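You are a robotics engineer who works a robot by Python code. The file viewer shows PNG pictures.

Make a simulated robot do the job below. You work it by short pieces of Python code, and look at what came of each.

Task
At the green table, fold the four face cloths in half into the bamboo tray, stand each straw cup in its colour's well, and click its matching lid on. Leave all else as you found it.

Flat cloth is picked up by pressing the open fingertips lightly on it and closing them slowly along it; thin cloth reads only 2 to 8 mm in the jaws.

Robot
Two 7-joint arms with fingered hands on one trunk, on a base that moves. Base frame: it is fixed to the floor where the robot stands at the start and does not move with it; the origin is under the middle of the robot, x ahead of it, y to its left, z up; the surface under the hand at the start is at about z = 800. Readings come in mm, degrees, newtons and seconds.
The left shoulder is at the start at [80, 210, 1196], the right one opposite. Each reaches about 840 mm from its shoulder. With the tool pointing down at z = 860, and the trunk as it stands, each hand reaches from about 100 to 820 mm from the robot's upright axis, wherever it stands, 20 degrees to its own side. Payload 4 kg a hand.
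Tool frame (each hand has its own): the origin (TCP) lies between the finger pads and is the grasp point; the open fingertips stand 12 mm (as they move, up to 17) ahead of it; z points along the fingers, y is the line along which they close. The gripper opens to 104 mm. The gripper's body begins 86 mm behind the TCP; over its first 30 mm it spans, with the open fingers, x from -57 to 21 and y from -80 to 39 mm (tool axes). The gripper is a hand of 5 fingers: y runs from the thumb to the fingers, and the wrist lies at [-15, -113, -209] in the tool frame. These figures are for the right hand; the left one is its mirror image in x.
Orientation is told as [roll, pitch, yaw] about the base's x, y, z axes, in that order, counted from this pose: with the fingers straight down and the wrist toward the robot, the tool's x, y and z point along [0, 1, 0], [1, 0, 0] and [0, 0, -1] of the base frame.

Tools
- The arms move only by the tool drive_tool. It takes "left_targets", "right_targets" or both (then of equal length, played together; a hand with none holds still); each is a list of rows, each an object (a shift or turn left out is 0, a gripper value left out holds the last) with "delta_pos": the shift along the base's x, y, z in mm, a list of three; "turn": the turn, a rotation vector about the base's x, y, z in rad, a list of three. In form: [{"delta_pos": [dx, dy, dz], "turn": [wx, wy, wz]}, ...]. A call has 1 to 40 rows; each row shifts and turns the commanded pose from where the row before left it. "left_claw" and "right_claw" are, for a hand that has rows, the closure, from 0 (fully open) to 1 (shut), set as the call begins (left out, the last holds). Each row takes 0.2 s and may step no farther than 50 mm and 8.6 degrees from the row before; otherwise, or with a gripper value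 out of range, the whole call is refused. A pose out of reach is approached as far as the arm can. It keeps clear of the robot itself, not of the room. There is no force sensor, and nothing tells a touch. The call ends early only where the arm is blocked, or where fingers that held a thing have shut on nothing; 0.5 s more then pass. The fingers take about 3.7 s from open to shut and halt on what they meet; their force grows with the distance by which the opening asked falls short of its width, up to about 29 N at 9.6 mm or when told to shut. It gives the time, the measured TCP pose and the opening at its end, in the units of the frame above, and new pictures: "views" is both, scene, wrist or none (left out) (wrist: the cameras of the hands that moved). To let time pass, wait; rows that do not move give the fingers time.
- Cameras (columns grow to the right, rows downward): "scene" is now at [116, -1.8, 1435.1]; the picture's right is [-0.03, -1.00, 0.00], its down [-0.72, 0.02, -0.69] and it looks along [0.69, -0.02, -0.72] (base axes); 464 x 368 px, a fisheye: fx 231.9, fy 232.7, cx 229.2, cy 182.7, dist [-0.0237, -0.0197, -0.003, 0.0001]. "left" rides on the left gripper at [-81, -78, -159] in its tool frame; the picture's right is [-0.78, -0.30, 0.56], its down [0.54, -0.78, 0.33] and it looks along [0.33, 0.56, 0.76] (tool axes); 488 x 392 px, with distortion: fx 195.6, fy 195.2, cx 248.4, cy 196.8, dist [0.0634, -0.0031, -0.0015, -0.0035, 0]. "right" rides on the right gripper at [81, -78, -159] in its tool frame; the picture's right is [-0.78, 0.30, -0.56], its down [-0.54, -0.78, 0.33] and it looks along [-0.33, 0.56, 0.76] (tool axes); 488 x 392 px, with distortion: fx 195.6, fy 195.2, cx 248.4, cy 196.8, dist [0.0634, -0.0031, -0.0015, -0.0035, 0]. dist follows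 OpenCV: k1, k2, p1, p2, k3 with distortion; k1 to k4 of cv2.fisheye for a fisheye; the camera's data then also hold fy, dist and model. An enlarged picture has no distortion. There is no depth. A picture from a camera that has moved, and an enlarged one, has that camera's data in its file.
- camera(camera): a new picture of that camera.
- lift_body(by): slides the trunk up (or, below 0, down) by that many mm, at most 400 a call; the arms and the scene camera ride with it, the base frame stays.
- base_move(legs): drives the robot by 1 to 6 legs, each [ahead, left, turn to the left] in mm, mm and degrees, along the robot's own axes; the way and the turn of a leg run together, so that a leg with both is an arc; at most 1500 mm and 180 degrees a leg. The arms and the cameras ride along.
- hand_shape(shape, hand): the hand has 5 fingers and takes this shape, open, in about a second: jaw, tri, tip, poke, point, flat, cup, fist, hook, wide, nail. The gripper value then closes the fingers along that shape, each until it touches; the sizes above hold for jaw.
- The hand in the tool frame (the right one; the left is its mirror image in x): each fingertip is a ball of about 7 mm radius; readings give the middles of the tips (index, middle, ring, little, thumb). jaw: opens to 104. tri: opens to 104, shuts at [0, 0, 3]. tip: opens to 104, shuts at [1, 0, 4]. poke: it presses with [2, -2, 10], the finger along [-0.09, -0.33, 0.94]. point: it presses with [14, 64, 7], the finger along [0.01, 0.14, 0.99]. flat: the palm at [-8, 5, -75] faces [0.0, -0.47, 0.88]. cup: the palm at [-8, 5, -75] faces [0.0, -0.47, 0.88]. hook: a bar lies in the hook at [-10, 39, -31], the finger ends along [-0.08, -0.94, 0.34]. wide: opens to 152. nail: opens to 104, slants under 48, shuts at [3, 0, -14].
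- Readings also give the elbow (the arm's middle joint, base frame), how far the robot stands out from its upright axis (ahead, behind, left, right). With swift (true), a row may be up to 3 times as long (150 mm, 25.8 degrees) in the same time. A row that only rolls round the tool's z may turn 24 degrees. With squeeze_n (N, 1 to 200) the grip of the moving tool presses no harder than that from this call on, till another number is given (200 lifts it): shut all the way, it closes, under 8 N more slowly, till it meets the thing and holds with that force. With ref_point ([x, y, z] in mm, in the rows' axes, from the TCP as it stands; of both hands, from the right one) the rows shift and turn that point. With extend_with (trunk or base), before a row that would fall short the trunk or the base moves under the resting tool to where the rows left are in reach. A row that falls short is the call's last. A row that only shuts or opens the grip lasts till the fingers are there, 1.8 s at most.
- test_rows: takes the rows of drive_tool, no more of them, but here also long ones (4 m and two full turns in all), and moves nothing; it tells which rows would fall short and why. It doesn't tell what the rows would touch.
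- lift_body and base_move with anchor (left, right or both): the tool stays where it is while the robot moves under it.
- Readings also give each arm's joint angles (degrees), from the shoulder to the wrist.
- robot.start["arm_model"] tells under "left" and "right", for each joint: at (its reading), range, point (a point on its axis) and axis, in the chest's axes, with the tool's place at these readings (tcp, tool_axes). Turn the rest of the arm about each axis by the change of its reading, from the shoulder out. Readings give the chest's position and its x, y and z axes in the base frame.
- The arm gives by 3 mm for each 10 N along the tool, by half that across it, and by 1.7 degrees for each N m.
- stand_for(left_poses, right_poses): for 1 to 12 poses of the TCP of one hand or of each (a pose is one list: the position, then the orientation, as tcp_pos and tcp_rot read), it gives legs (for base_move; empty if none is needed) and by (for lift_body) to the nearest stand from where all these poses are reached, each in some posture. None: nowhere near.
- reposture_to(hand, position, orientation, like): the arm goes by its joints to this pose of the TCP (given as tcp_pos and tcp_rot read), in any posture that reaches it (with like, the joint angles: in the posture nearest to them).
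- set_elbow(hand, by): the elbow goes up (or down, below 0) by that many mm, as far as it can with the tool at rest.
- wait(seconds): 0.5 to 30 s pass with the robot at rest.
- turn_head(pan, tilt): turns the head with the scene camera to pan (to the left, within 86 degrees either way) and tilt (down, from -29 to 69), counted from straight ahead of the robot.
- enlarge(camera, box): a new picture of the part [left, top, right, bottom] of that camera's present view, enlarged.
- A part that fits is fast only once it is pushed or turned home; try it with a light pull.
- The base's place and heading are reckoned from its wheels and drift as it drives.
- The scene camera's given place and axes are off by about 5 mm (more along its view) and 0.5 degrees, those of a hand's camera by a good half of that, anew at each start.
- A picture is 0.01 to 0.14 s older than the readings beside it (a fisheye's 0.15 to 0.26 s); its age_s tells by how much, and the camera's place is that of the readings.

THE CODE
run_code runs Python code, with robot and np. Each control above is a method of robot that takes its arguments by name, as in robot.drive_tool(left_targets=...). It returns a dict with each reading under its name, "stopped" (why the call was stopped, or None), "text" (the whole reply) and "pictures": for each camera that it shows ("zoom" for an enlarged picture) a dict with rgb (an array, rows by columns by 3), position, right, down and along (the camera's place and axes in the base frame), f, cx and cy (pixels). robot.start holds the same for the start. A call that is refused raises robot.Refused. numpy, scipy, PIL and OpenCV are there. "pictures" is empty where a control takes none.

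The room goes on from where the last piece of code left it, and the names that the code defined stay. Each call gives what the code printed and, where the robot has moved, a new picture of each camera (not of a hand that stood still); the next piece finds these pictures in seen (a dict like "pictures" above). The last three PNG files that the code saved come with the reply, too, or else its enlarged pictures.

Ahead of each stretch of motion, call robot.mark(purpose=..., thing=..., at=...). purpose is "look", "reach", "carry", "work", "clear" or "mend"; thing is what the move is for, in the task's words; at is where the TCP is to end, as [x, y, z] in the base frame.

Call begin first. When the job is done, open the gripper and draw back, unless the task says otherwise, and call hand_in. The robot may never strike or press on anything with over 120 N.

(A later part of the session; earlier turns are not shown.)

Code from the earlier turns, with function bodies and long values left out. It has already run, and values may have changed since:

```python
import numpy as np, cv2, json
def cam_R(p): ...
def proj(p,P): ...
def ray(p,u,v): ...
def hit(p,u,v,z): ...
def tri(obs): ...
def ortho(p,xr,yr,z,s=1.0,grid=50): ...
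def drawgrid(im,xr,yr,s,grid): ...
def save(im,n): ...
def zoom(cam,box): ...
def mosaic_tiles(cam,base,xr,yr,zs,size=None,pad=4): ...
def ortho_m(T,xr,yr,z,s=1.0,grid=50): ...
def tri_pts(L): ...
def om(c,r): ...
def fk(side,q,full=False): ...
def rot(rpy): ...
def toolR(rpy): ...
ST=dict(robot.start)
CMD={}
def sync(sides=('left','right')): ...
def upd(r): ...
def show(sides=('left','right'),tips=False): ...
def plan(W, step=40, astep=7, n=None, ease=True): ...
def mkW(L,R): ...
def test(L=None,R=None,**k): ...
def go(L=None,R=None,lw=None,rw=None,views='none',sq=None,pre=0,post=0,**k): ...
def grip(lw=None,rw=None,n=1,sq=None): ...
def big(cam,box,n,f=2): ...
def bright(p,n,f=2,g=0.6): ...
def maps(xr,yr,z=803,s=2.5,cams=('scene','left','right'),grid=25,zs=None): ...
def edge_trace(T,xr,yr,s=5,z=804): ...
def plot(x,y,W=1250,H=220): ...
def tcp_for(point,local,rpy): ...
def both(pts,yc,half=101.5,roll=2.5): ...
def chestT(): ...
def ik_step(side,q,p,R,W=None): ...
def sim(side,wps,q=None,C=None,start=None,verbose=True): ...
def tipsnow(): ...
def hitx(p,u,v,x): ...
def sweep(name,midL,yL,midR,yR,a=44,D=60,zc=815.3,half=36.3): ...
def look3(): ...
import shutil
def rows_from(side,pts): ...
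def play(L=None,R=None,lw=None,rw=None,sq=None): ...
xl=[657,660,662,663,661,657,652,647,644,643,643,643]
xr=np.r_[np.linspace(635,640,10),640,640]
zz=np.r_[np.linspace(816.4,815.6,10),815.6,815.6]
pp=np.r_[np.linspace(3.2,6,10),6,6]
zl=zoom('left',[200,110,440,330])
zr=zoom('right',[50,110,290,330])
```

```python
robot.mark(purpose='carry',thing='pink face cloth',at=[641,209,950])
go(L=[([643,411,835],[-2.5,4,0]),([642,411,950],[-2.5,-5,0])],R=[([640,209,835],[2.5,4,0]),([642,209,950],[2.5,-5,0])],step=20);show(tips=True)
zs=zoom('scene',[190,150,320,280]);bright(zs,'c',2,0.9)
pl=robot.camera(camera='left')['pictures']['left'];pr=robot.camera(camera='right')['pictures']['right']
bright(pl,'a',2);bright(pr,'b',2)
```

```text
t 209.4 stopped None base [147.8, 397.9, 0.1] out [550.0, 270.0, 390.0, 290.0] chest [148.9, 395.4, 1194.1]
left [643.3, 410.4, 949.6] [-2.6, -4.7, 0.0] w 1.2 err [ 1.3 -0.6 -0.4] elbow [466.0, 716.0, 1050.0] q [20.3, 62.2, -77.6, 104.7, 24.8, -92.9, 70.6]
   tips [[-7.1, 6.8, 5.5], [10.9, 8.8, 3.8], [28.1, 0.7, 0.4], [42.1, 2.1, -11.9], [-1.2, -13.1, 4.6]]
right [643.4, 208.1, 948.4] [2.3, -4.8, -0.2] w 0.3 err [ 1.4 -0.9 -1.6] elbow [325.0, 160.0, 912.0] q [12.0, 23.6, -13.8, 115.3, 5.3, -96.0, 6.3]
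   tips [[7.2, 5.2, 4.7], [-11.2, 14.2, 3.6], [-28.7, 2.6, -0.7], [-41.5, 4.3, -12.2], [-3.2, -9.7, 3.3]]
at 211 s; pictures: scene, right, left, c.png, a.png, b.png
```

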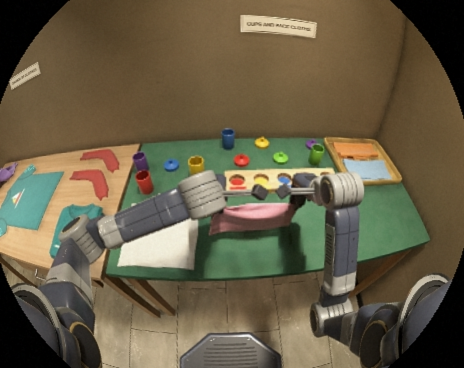

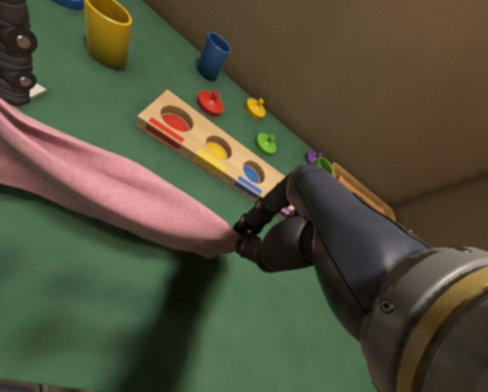

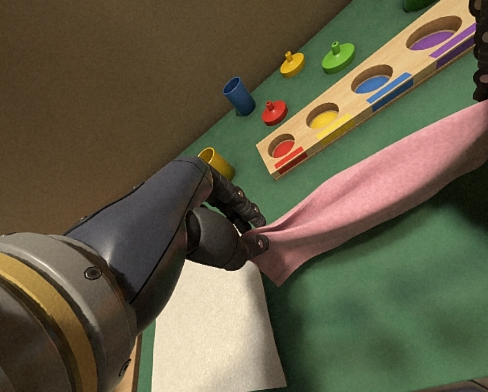

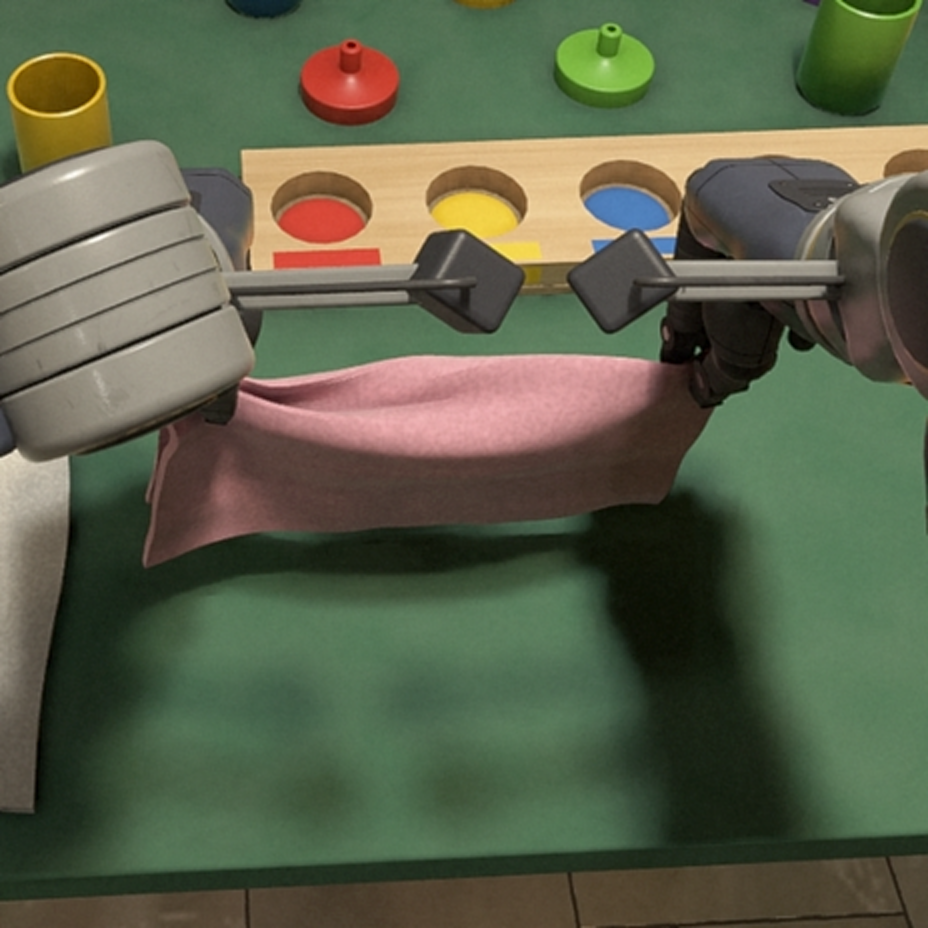

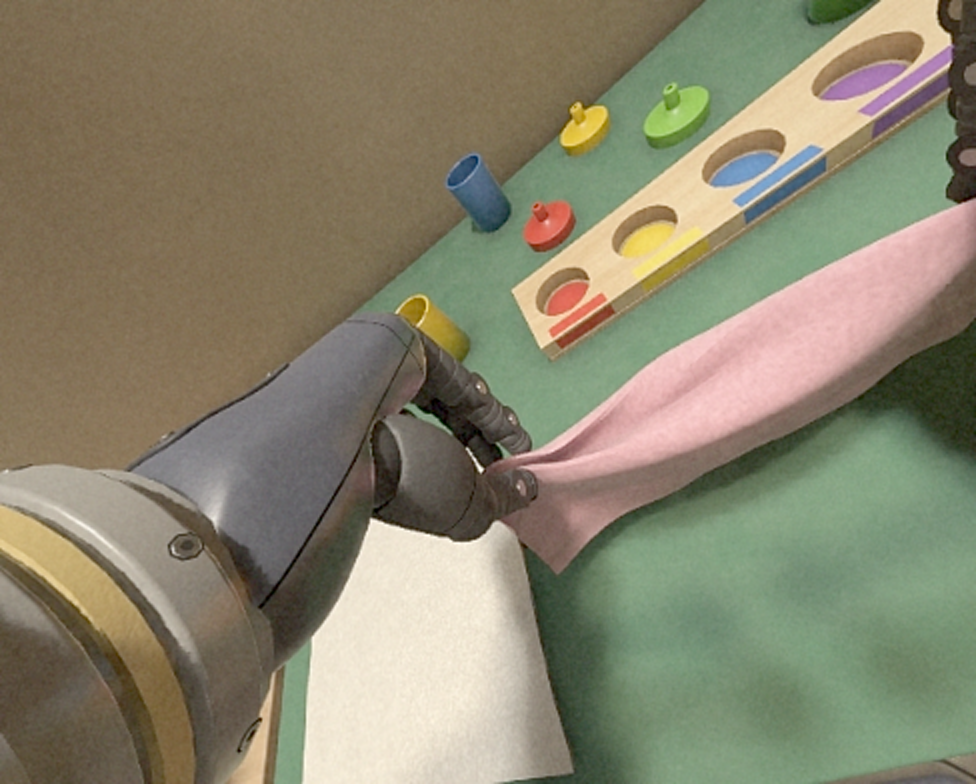

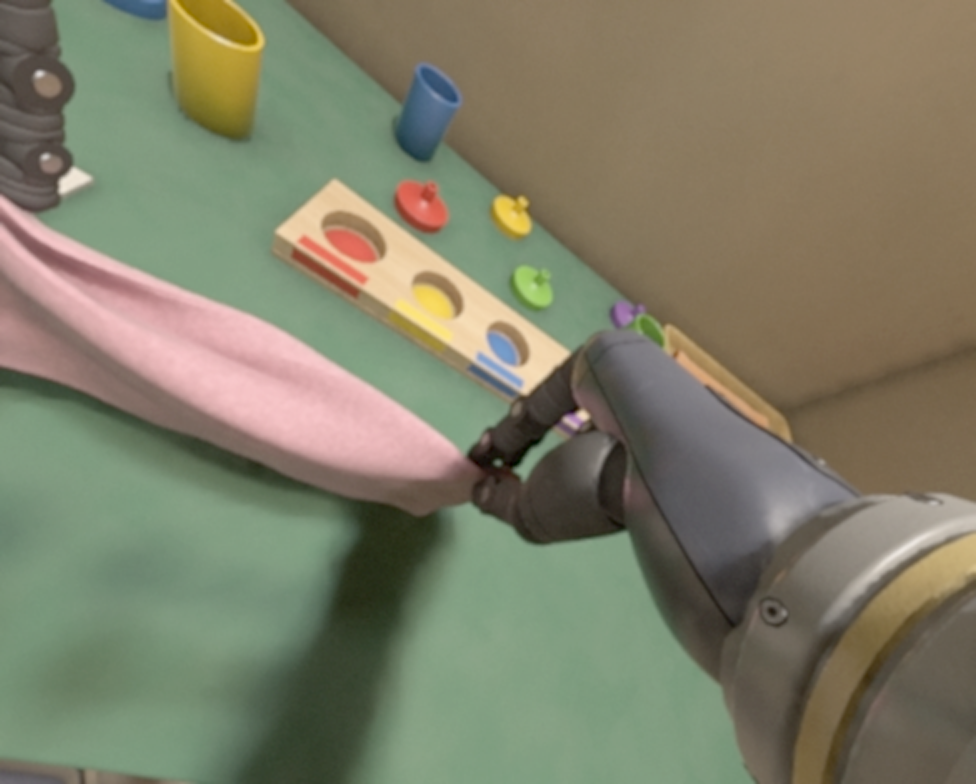

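```python
print(zs['rgb'].shape)
print('near-left',tri([(zs,146/2,567/2),(pl,558/2,573/2)]))
print('near-right',tri([(zs,662/2,503/2),(pr,422/2,515/2)]))
for x in(640,650,660,670): print('far-left',x,hitx(zs,146/2,500/2,x))
z1=zoom('scene',[203,200,233,240]);bright(z1,'a',2,0.7)
z2=zoom('scene',[272,192,312,232]);bright(z2,'b',2,0.7)
z3=zoom('right',[185,205,275,275]);bright(z3,'c',2,0.7)
```

```text
(464, 464, 3)
near-left (array([611.5, 439.5, 849.7]), [3.2, 3.2])
near-right (array([652.9, 190.1, 821.1]), [0.7, 0.7])
far-left 640 [640.  437.7 855.6]
far-left 650 [650.  438.9 840.3]
far-left 660 [660.  440.1 825. ]
far-left 670 [670.  441.3 809.7]
at 211 s; pictures: a.png, b.png, c.png
```

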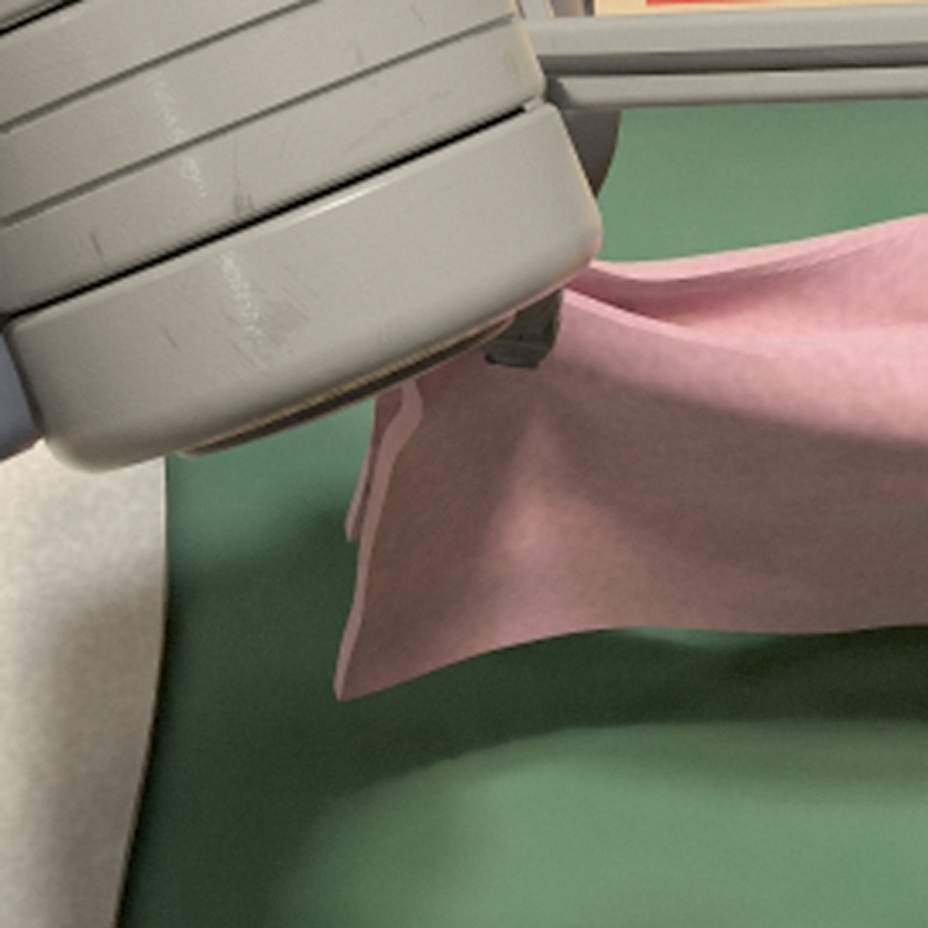

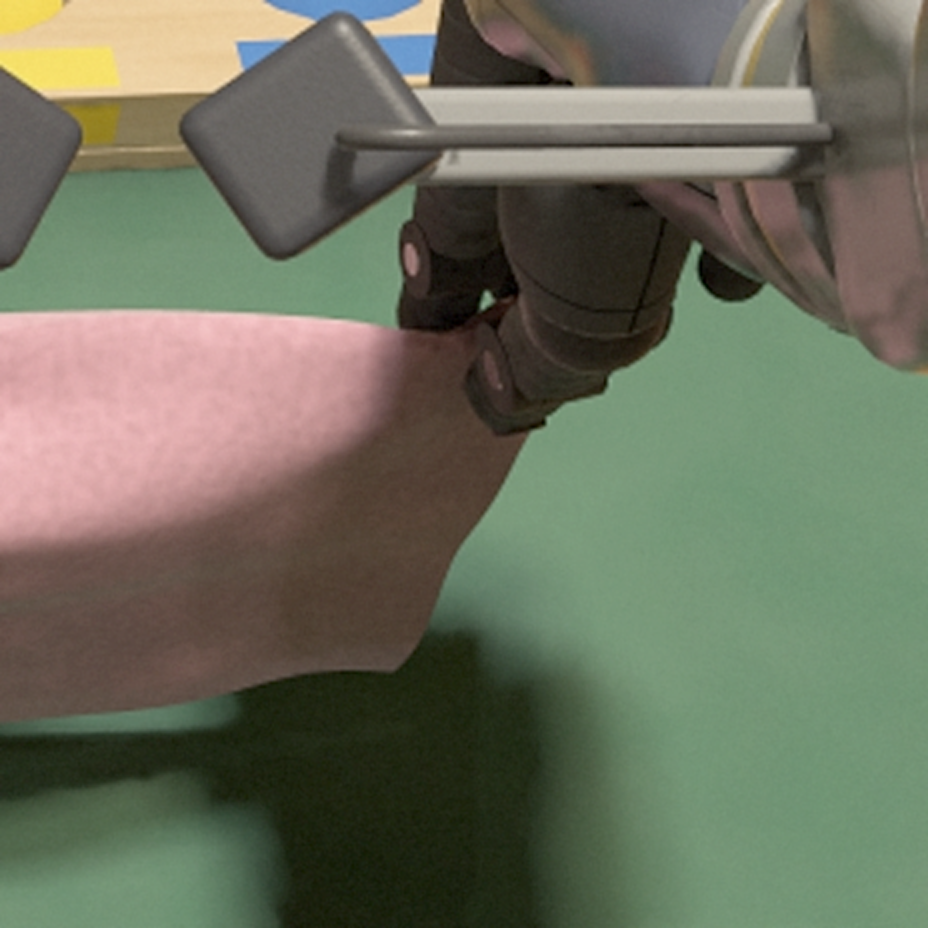

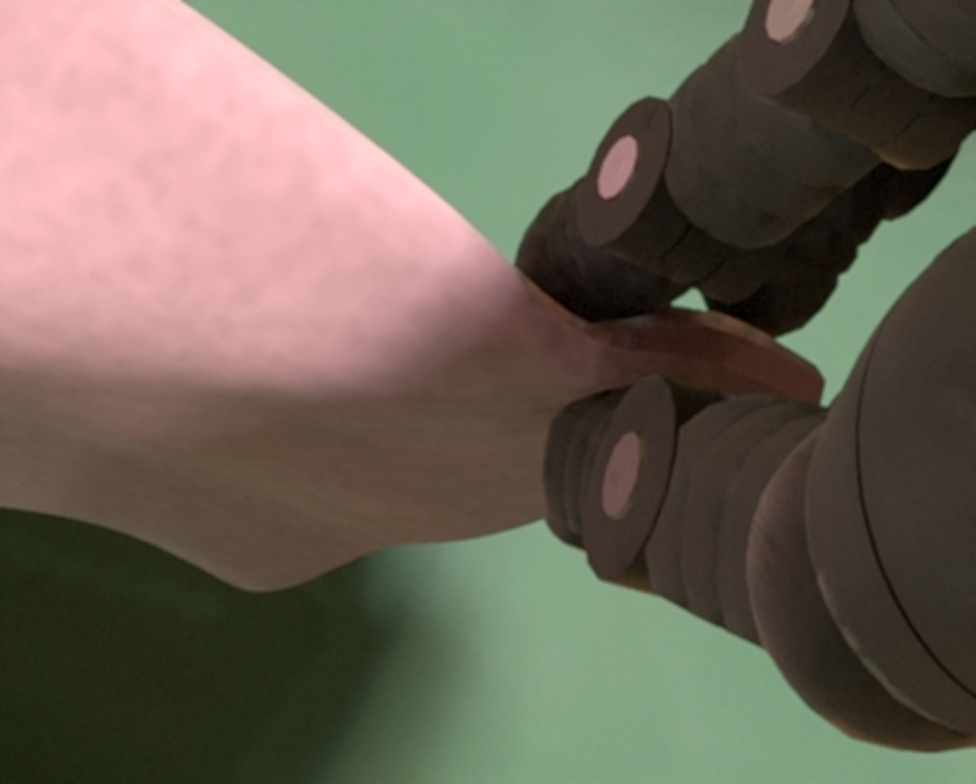

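```python
robot.mark(purpose='carry',thing='pink face cloth',at=[830,-362,990])
go(L=[([645,366,975],[-2.5,-8,0])],R=[([645,164,990],[2.5,-8,0])],step=20);show()
if ST['robot x, y, heading'][1]-520-ST['stands out'][3]>-468:
    r=upd(robot.base_move(legs=[[185,-520,0]]));sync();show(tips=True)
    T=maps((780,1180),(-480,-40),z=812,s=2.2,grid=25)
```

```text
t 212.8 stopped None base [147.8, 397.9, 0.1] out [550.0, 270.0, 340.0, 300.0] chest [148.9, 395.2, 1195.0]
left [646.4, 365.1, 975.2] [-2.6, -8.1, 0.0] w 1.2 err [ 1.4 -0.9  0.2] elbow [490.0, 674.0, 1069.0] q [10.3, 66.1, -75.4, 100.8, 23.2, -96.1, 74.8]
right [646.2, 163.3, 988.7] [2.6, -8.1, -0.2] w 0.3 err [ 1.2 -0.7 -1.3] elbow [346.0, 145.0, 922.0] q [17.4, 28.7, -9.2, 117.0, 11.7, -100.0, 0.4]
t 216.6 stopped None base [330.8, -122.6, 0.3] out [550.0, 270.0, 340.0, 300.0] chest [333.5, -124.4, 1195.0]
left [831.0, -152.6, 974.8] [-2.5, -8.1, 0.2] w 1.2 err [0. 0. 0.] elbow [673.0, 156.0, 1069.0] q [10.3, 66.0, -75.4, 100.8, 23.2, -96.0, 74.8]
   tips [[-7.1, 6.8, 5.5], [10.9, 8.8, 3.8], [28.1, 0.7, 0.4], [42.1, 2.1, -11.9], [-1.2, -13.1, 4.6]]
right [832.1, -354.6, 988.3] [2.6, -8.1, -0.1] w 0.3 err [0. 0. 0.] elbow [532.0, -373.0, 923.0] q [17.4, 28.8, -9.2, 116.9, 11.7, -99.9, 0.4]
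   tips [[7.2, 5.2, 4.7], [-11.2, 14.2, 3.6], [-28.7, 2.6, -0.7], [-41.5, 4.3, -12.2], [-3.2, -9.7, 3.3]]
at 218 s; pictures: scene, right, left, a.png, b.png, c.png
```

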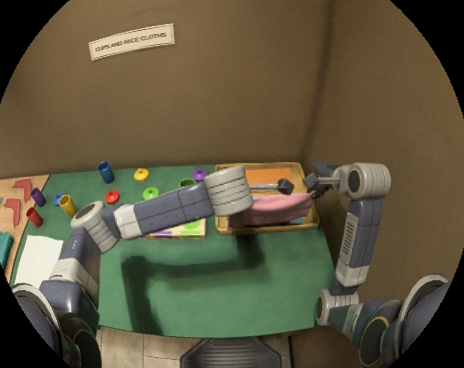

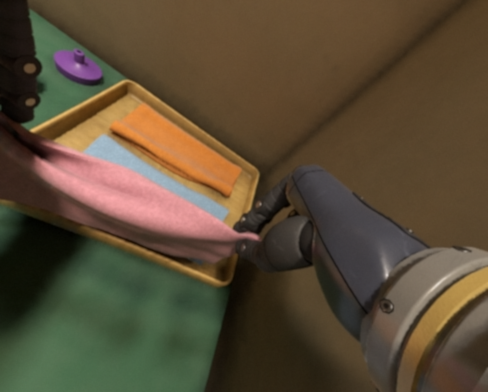

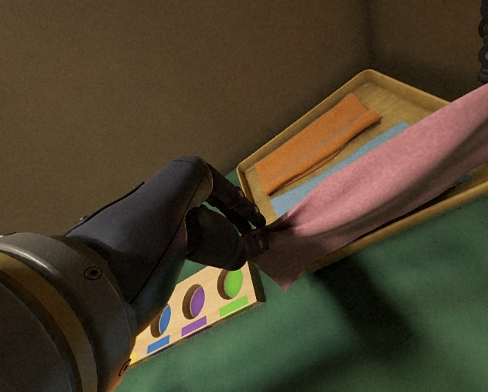

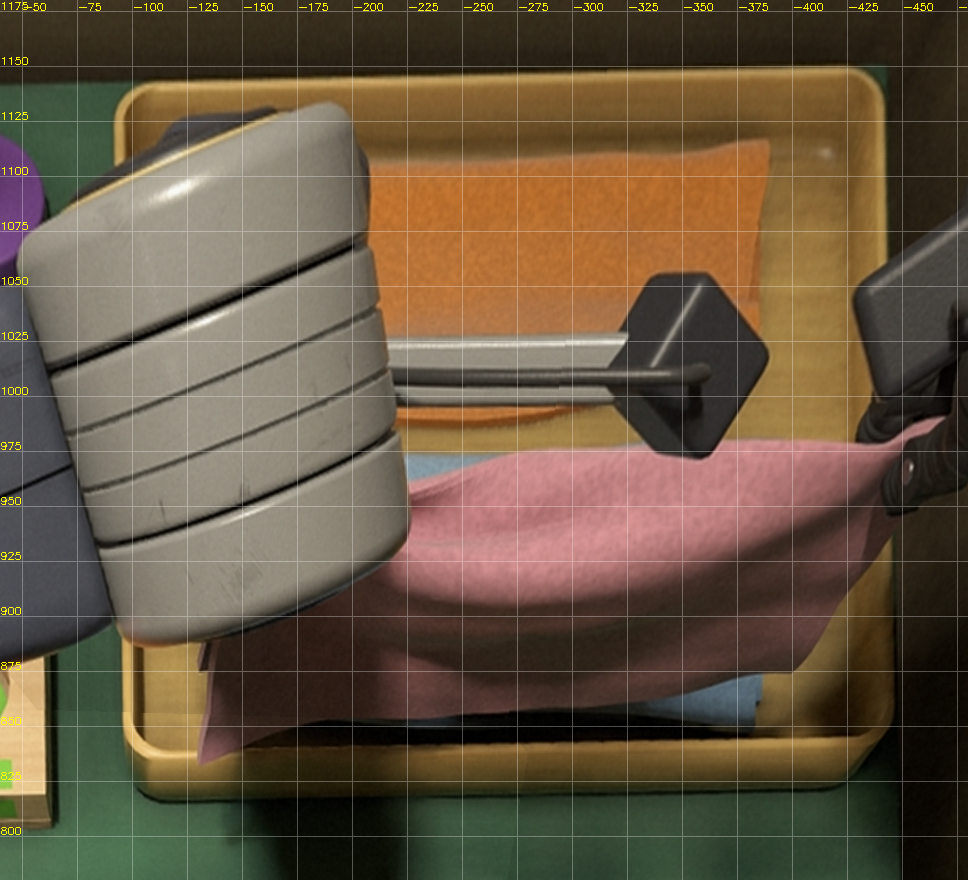

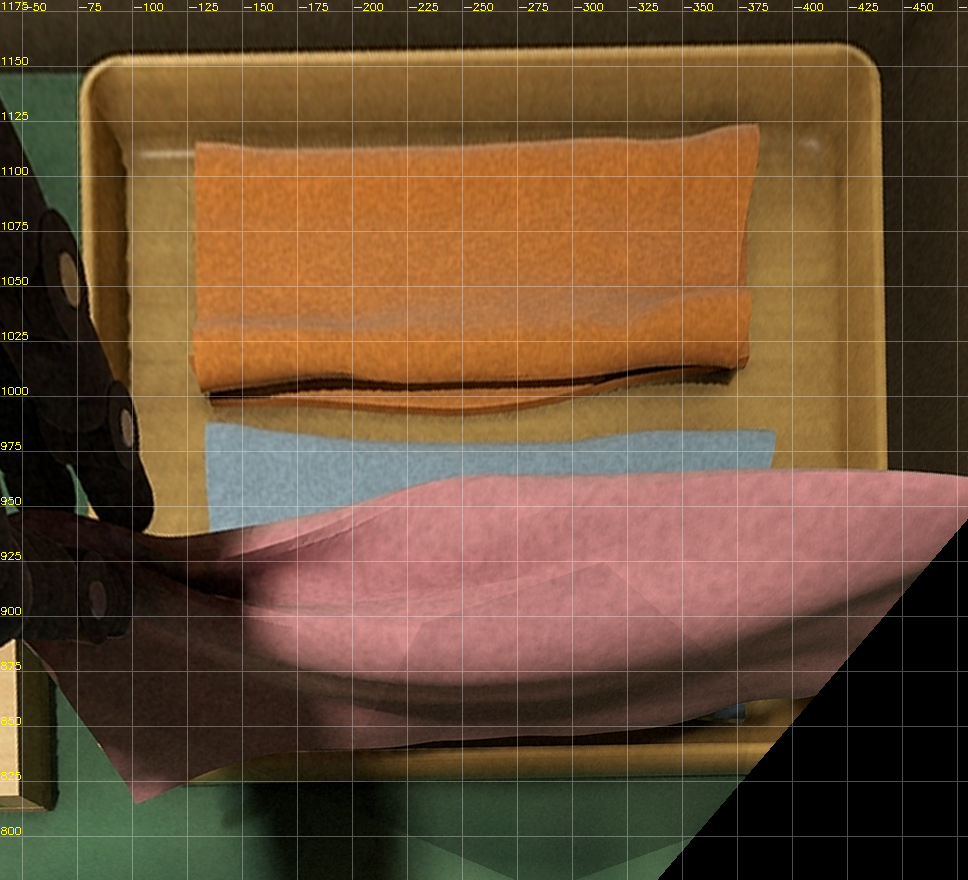

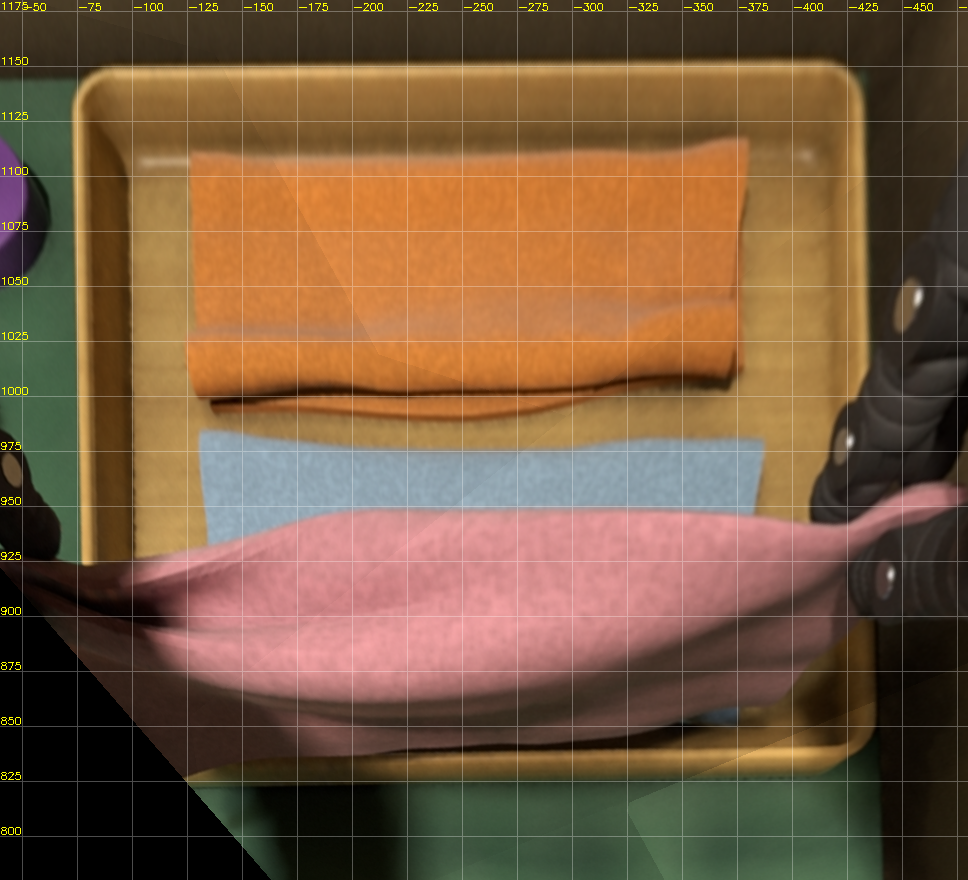

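```python
robot.mark(purpose='carry',thing='pink face cloth',at=[968,-360,842])
yc=-259
Lp=[(866,940,-4),(871,920,0),(880,903,3),(907,877,9),(945,853,17),(962,842,20)]
Rp=[(847,955,-4),(853,935,0),(866,917,3),(901,886,9),(947,855,17),(968,842,20)]
L=[([x,yc+101,z],[-2.5,p,0]) for x,z,p in Lp];R=[([x,yc-101,z],[2.5,p,0]) for x,z,p in Rp]
test(L,R,step=14)
go(L=L,R=R,step=14);show(tips=True)
T=maps((780,1180),(-480,-40),z=820,s=2.2,grid=25)
```

```text
every row is in reach
t 223.1 stopped None base [330.9, -122.7, 0.3] out [710.0, 270.0, 280.0, 310.0] chest [334.4, -124.2, 1195.0]
left [962.4, -156.9, 841.8] [-2.7, 19.8, -0.2] w 1.2 err [ 0.4  1.1 -0.2] elbow [688.0, 57.0, 1088.0] q [-10.0, 70.9, -62.4, 29.6, 48.4, -70.7, 38.6]
   tips [[-6.9, 6.3, 4.8], [11.9, 8.8, 4.2], [28.1, 0.7, 0.4], [42.1, 2.1, -11.9], [0.0, -13.7, 4.8]]
right [967.7, -359.7, 842.3] [2.7, 20.1, 0.1] w 0.0 err [-0.3  0.3  0.3] elbow [638.0, -376.0, 1003.0] q [10.1, 54.0, -10.2, 47.5, 11.2, -84.0, -0.9]
   tips [[6.3, 4.3, 4.7], [-11.6, 13.2, 3.5], [-28.7, 2.6, -0.7], [-41.5, 4.3, -12.2], [-3.9, -11.5, 3.7]]
at 223 s; pictures: scene, right, left, a.png, b.png, c.png
```

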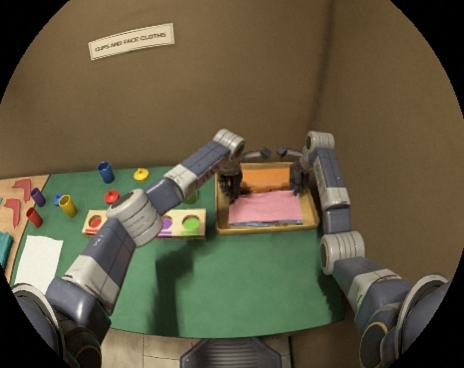

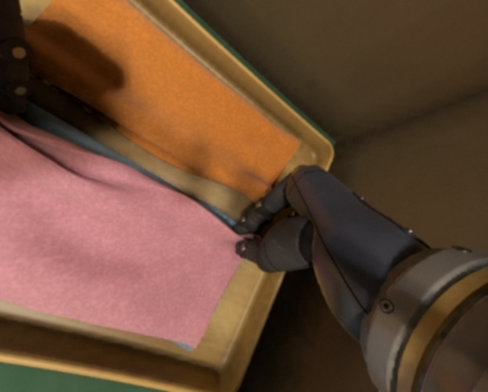

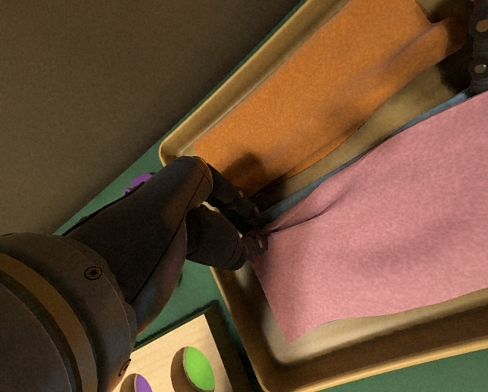

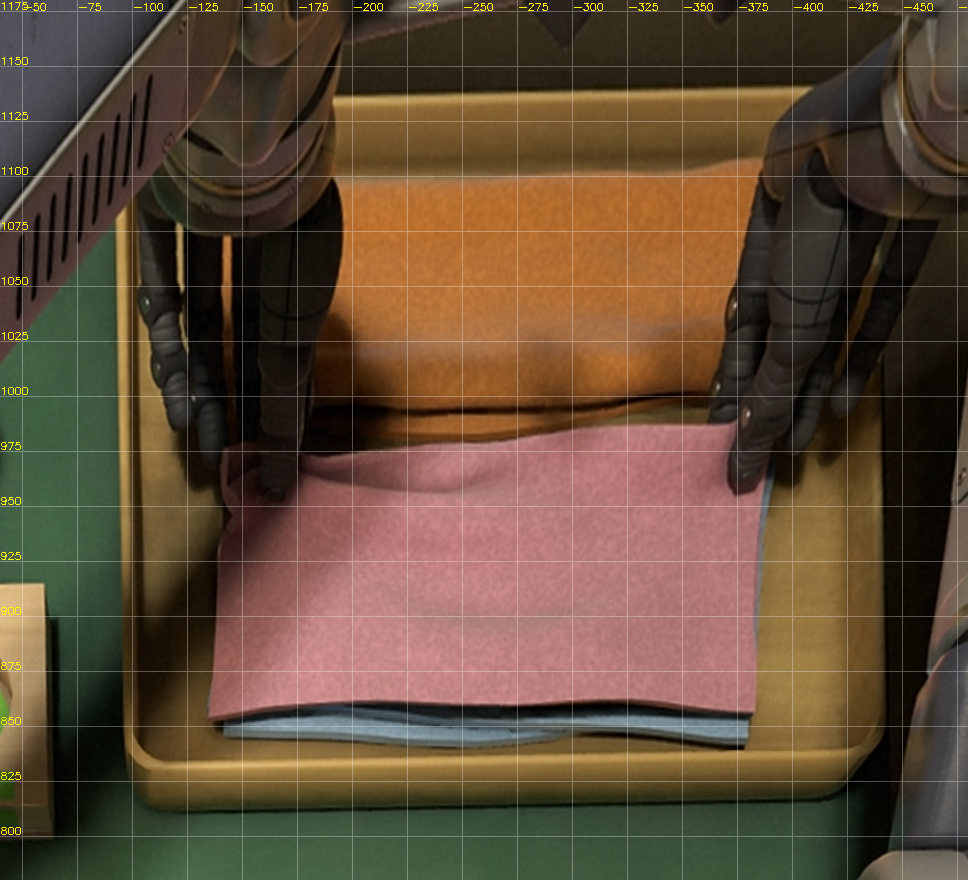

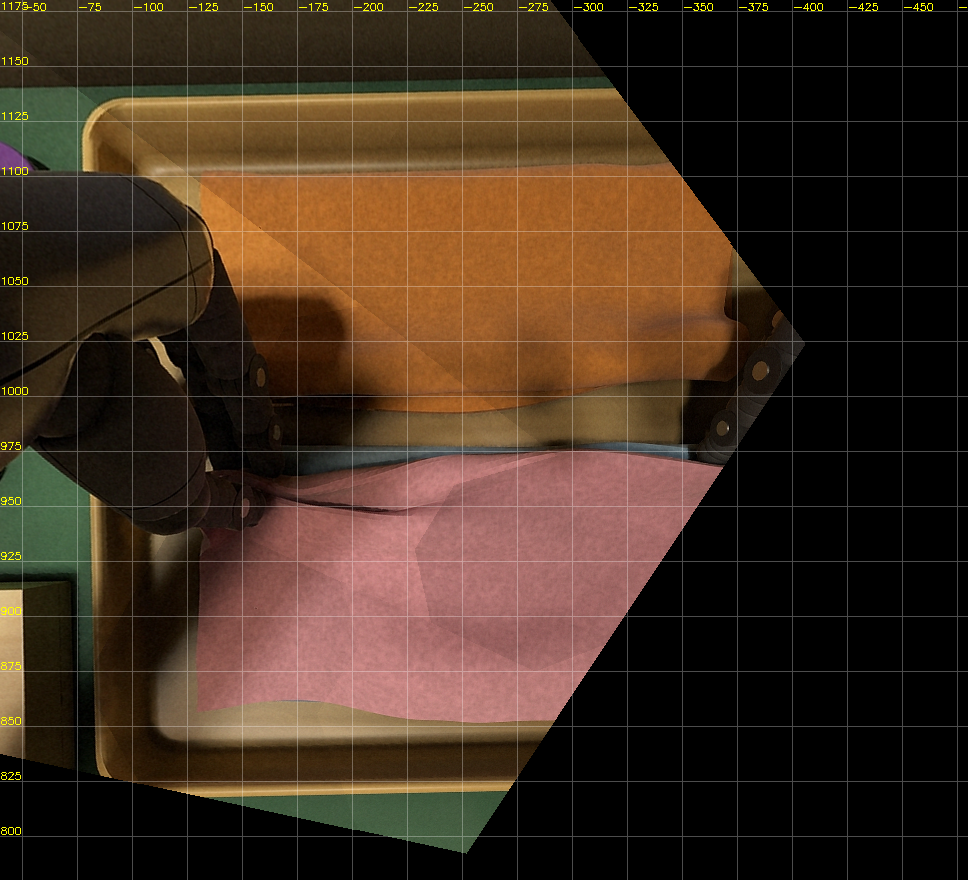

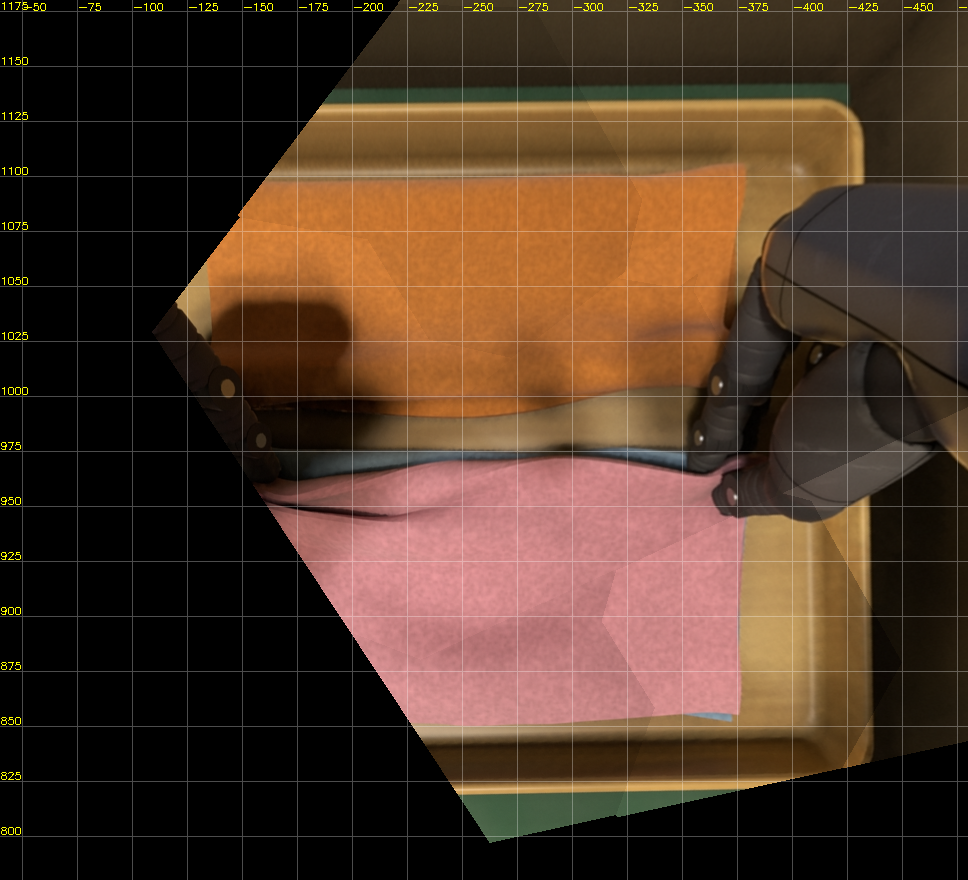

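```python
robot.mark(purpose='clear',thing='pink face cloth',at=[940,-360,905])
go(L=[([969,yc+101,842],[-2.5,10,0])],R=[([975,yc-101,842],[2.5,10,0])],lw=58,rw=58,n=6)
go(**both([(976,868,6),(935,905,3)],yc,half=101),step=16);show(tips=True)
T=maps((780,1180),(-480,-40),z=820,s=2.2,grid=25,cams=('scene','right'))
zs=zoom('scene',[215,155,320,240]);bright(zs,'c',2,0.8)
```

```text
t 227.8 stopped None base [330.9, -122.7, 0.3] out [670.0, 270.0, 320.0, 300.0] chest [334.0, -124.0, 1195.7]
left [934.2, -158.1, 905.4] [-2.7, 3.1, 0.0] w 57.9 err [-0.8 -0.1  0.4] elbow [682.0, 126.0, 1076.0] q [3.8, 67.6, -71.3, 66.6, 34.4, -76.5, 59.7]
   tips [[-6.5, 36.8, 4.5], [11.2, 35.4, 4.0], [27.6, 36.9, 0.6], [41.9, 38.4, -11.4], [0.3, -36.7, 3.1]]
right [934.1, -359.2, 906.1] [2.5, 3.2, 0.0] w 57.3 err [-0.9  0.8  1.1] elbow [581.0, -376.0, 952.0] q [13.4, 39.5, -9.5, 81.9, 10.2, -86.9, -0.5]
   tips [[6.5, 36.0, 3.4], [-10.9, 35.6, 4.1], [-27.1, 36.5, 0.9], [-41.0, 38.6, -10.9], [0.3, -37.1, 2.8]]
at 228 s; pictures: scene, right, left, a.png, b.png, c.png
```

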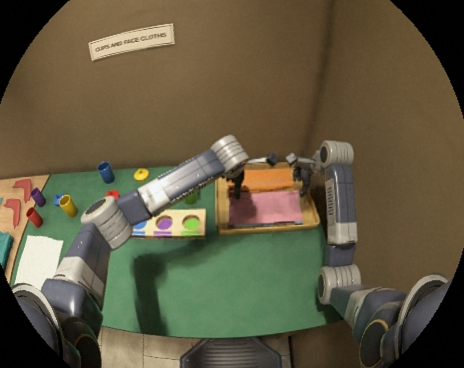

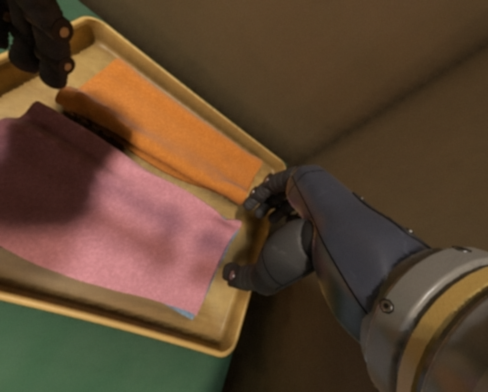

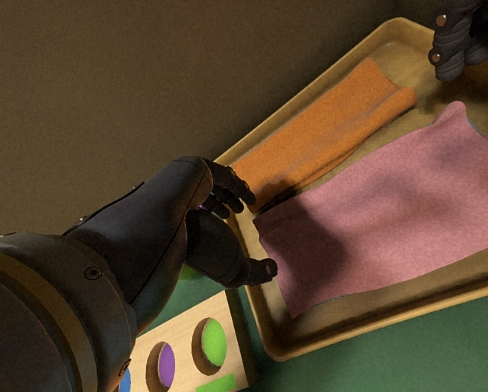

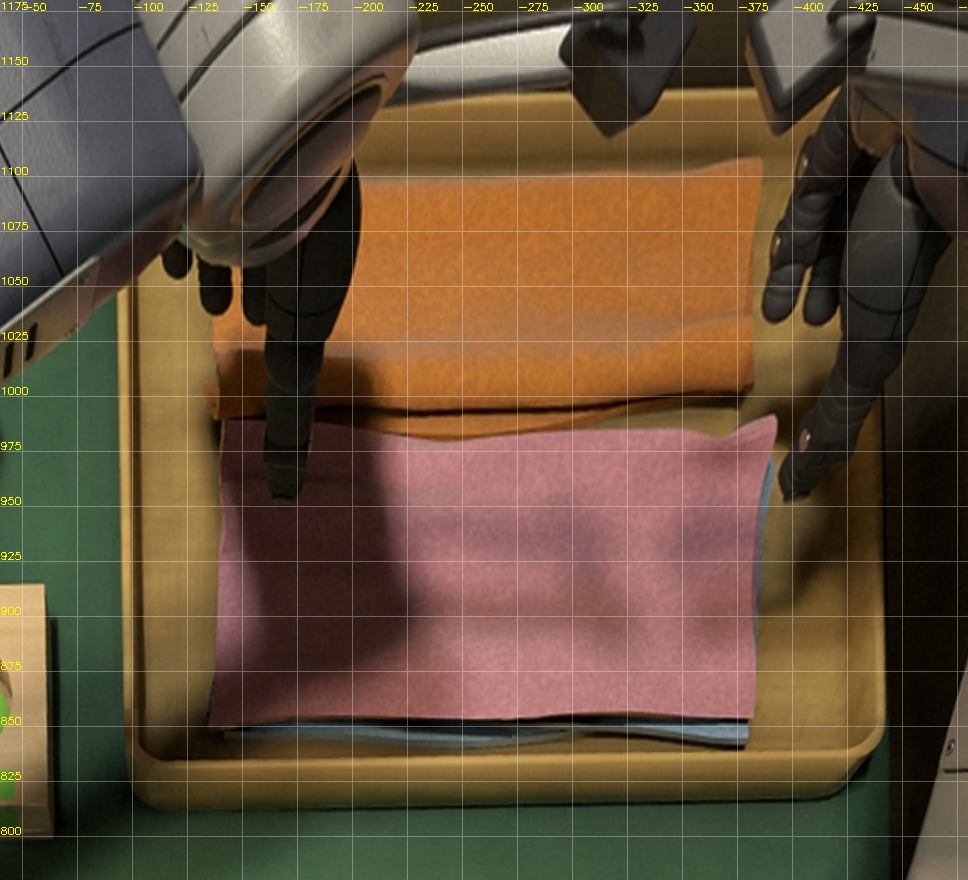

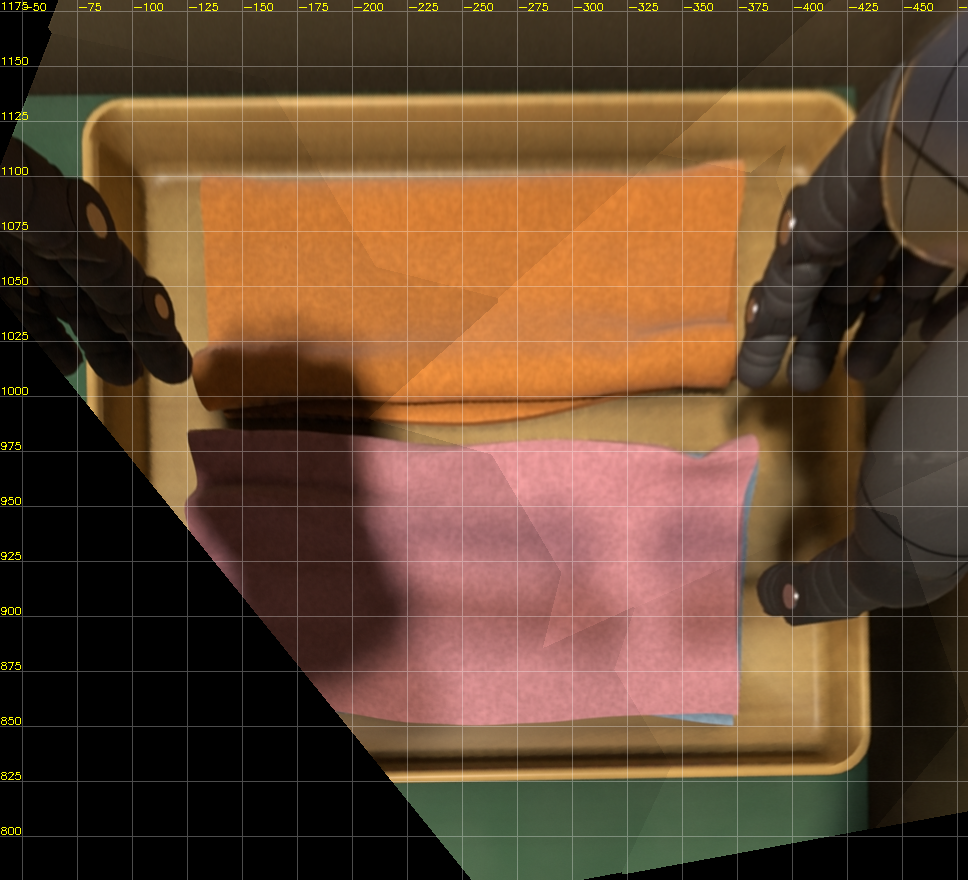

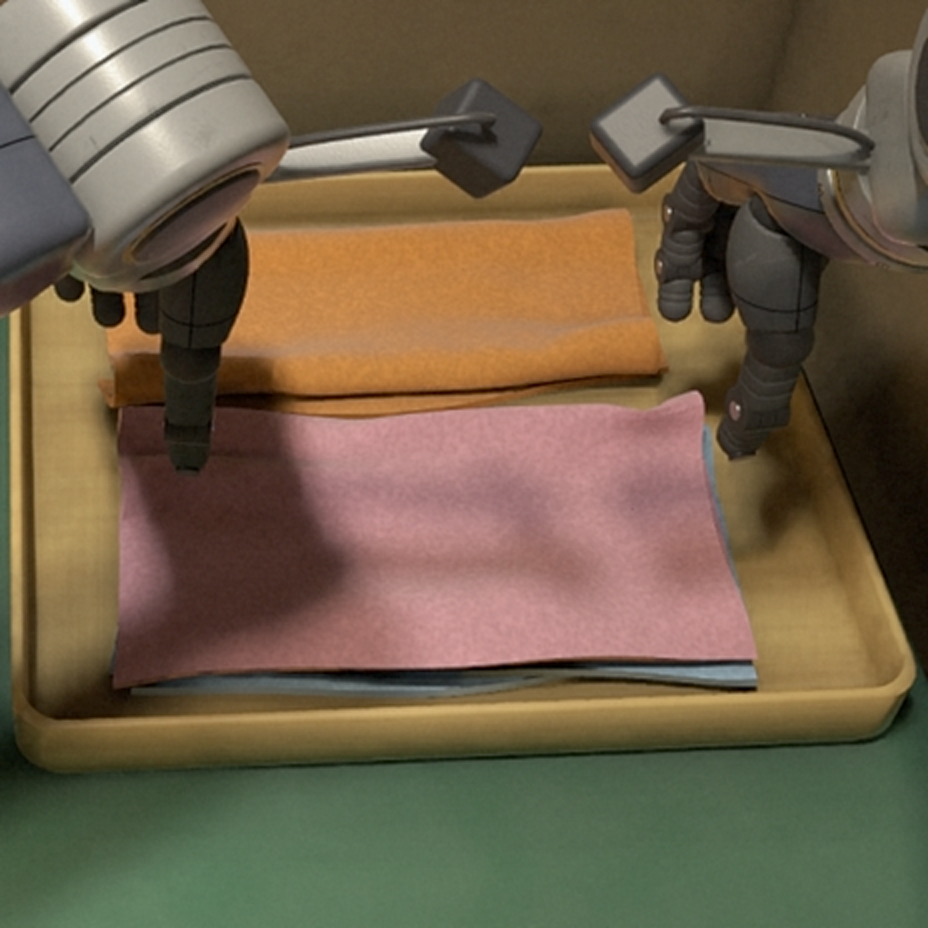

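```python
z1=zoom('left',[355,50,435,125]);bright(z1,'a',2,0.5)
z2=zoom('right',[45,55,135,135]);bright(z2,'b',2,0.5)
z3=zoom('scene',[275,170,305,200]);bright(z3,'c',2,0.6)
```

```text
at 228 s; pictures: a.png, b.png, c.png
```

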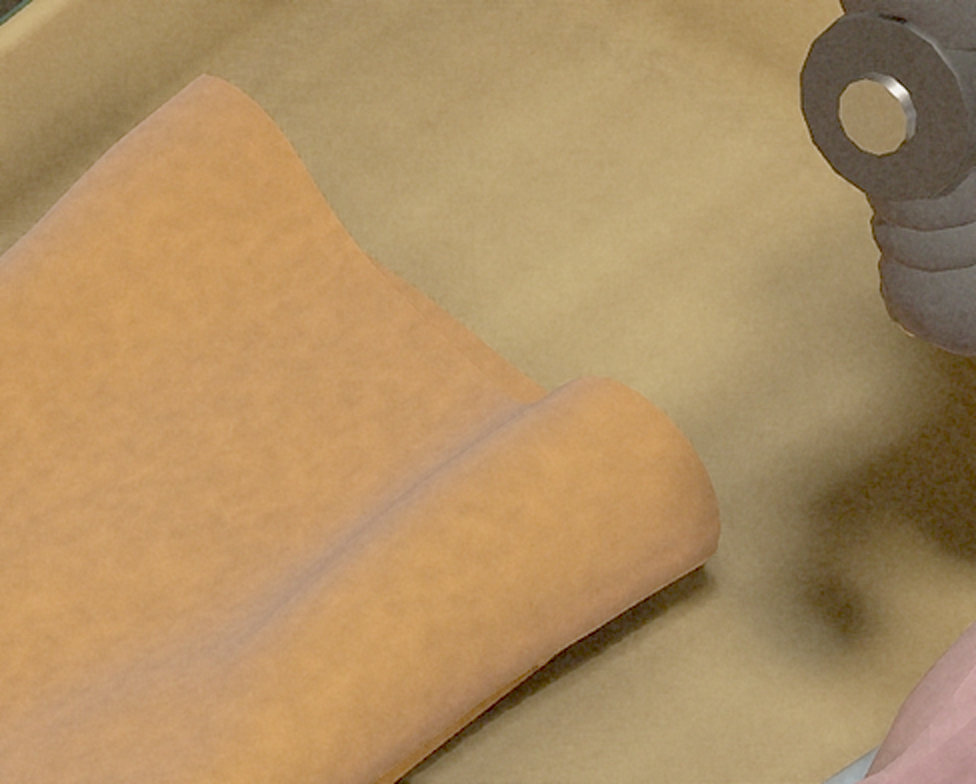

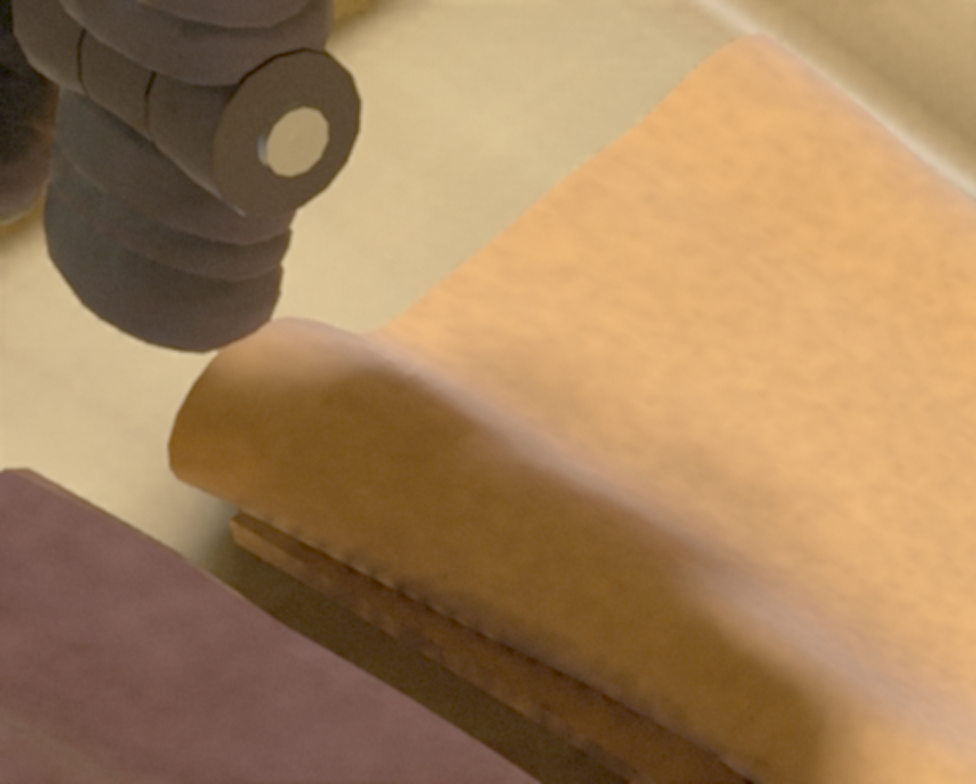

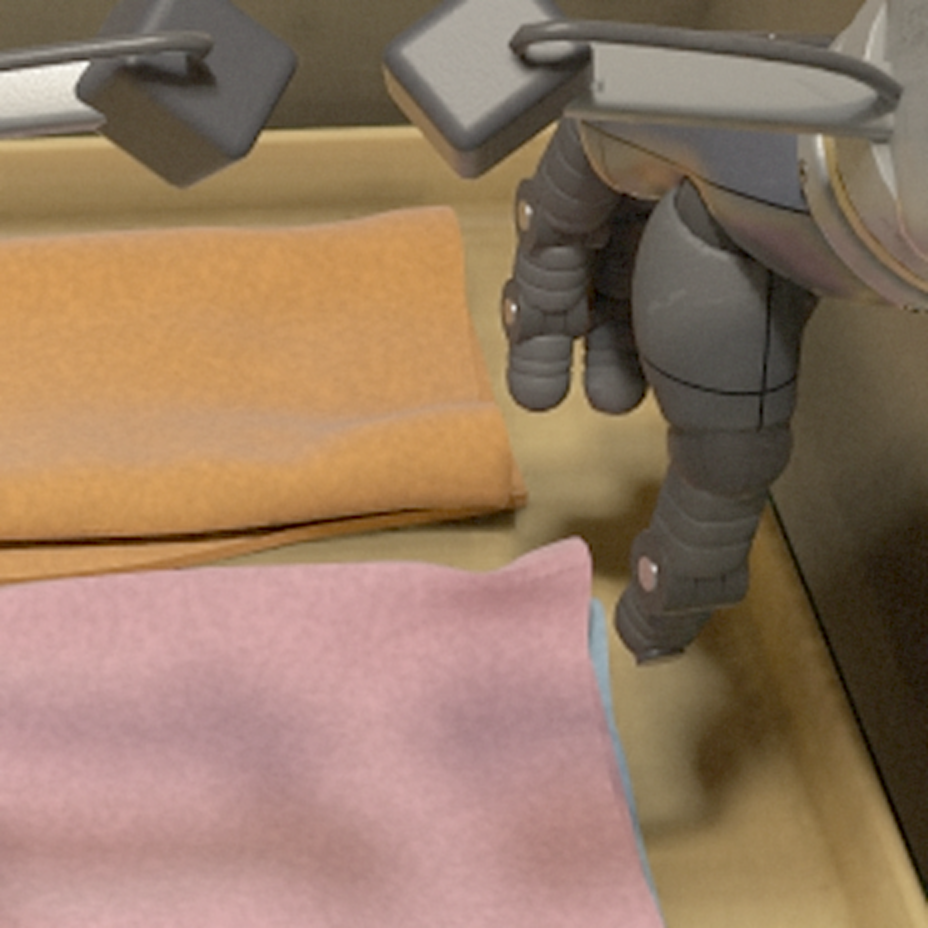

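```python
robot.mark(purpose='reach',thing='white face cloth',at=[660,504,930])
go(**both([(845,930,3)],-196,half=101),step=25);show()
r=upd(robot.base_move(legs=[[-177,799,0]]));sync();show()
T=maps((480,830),(430,780),z=803,s=2.6,grid=25)
```

```text
t 229.5 stopped None base [330.9, -122.7, 0.3] out [580.0, 270.0, 390.0, 280.0] chest [333.2, -123.4, 1194.2]
left [844.1, -94.5, 930.3] [-2.7, 3.1, 0.1] w 57.9 err [-0.9  0.5  0.3] elbow [648.0, 201.0, 1052.0] q [21.0, 62.6, -74.9, 96.8, 33.1, -90.0, 64.4]
right [844.2, -295.8, 930.9] [2.4, 3.2, 0.0] w 57.3 err [-0.8  1.2  0.9] elbow [541.0, -355.0, 924.0] q [8.2, 29.6, -12.7, 105.3, 5.4, -100.1, 8.6]
t 234.2 stopped None base [146.0, 664.2, 0.7] out [580.0, 270.0, 390.0, 280.0] chest [149.5, 665.0, 1194.2]
left [660.7, 698.4, 930.6] [-2.7, 3.1, 0.5] w 57.9 err [0. 0. 0.] elbow [462.0, 992.0, 1052.0] q [21.0, 62.7, -74.8, 96.6, 33.2, -89.9, 64.2]
right [661.7, 496.6, 931.2] [2.4, 3.2, 0.5] w 57.3 err [0. 0. 0.] elbow [359.0, 434.0, 924.0] q [8.2, 29.7, -12.7, 105.4, 5.5, -100.2, 8.6]
at 234 s; pictures: scene, right, left, a.png, b.png, c.png
```

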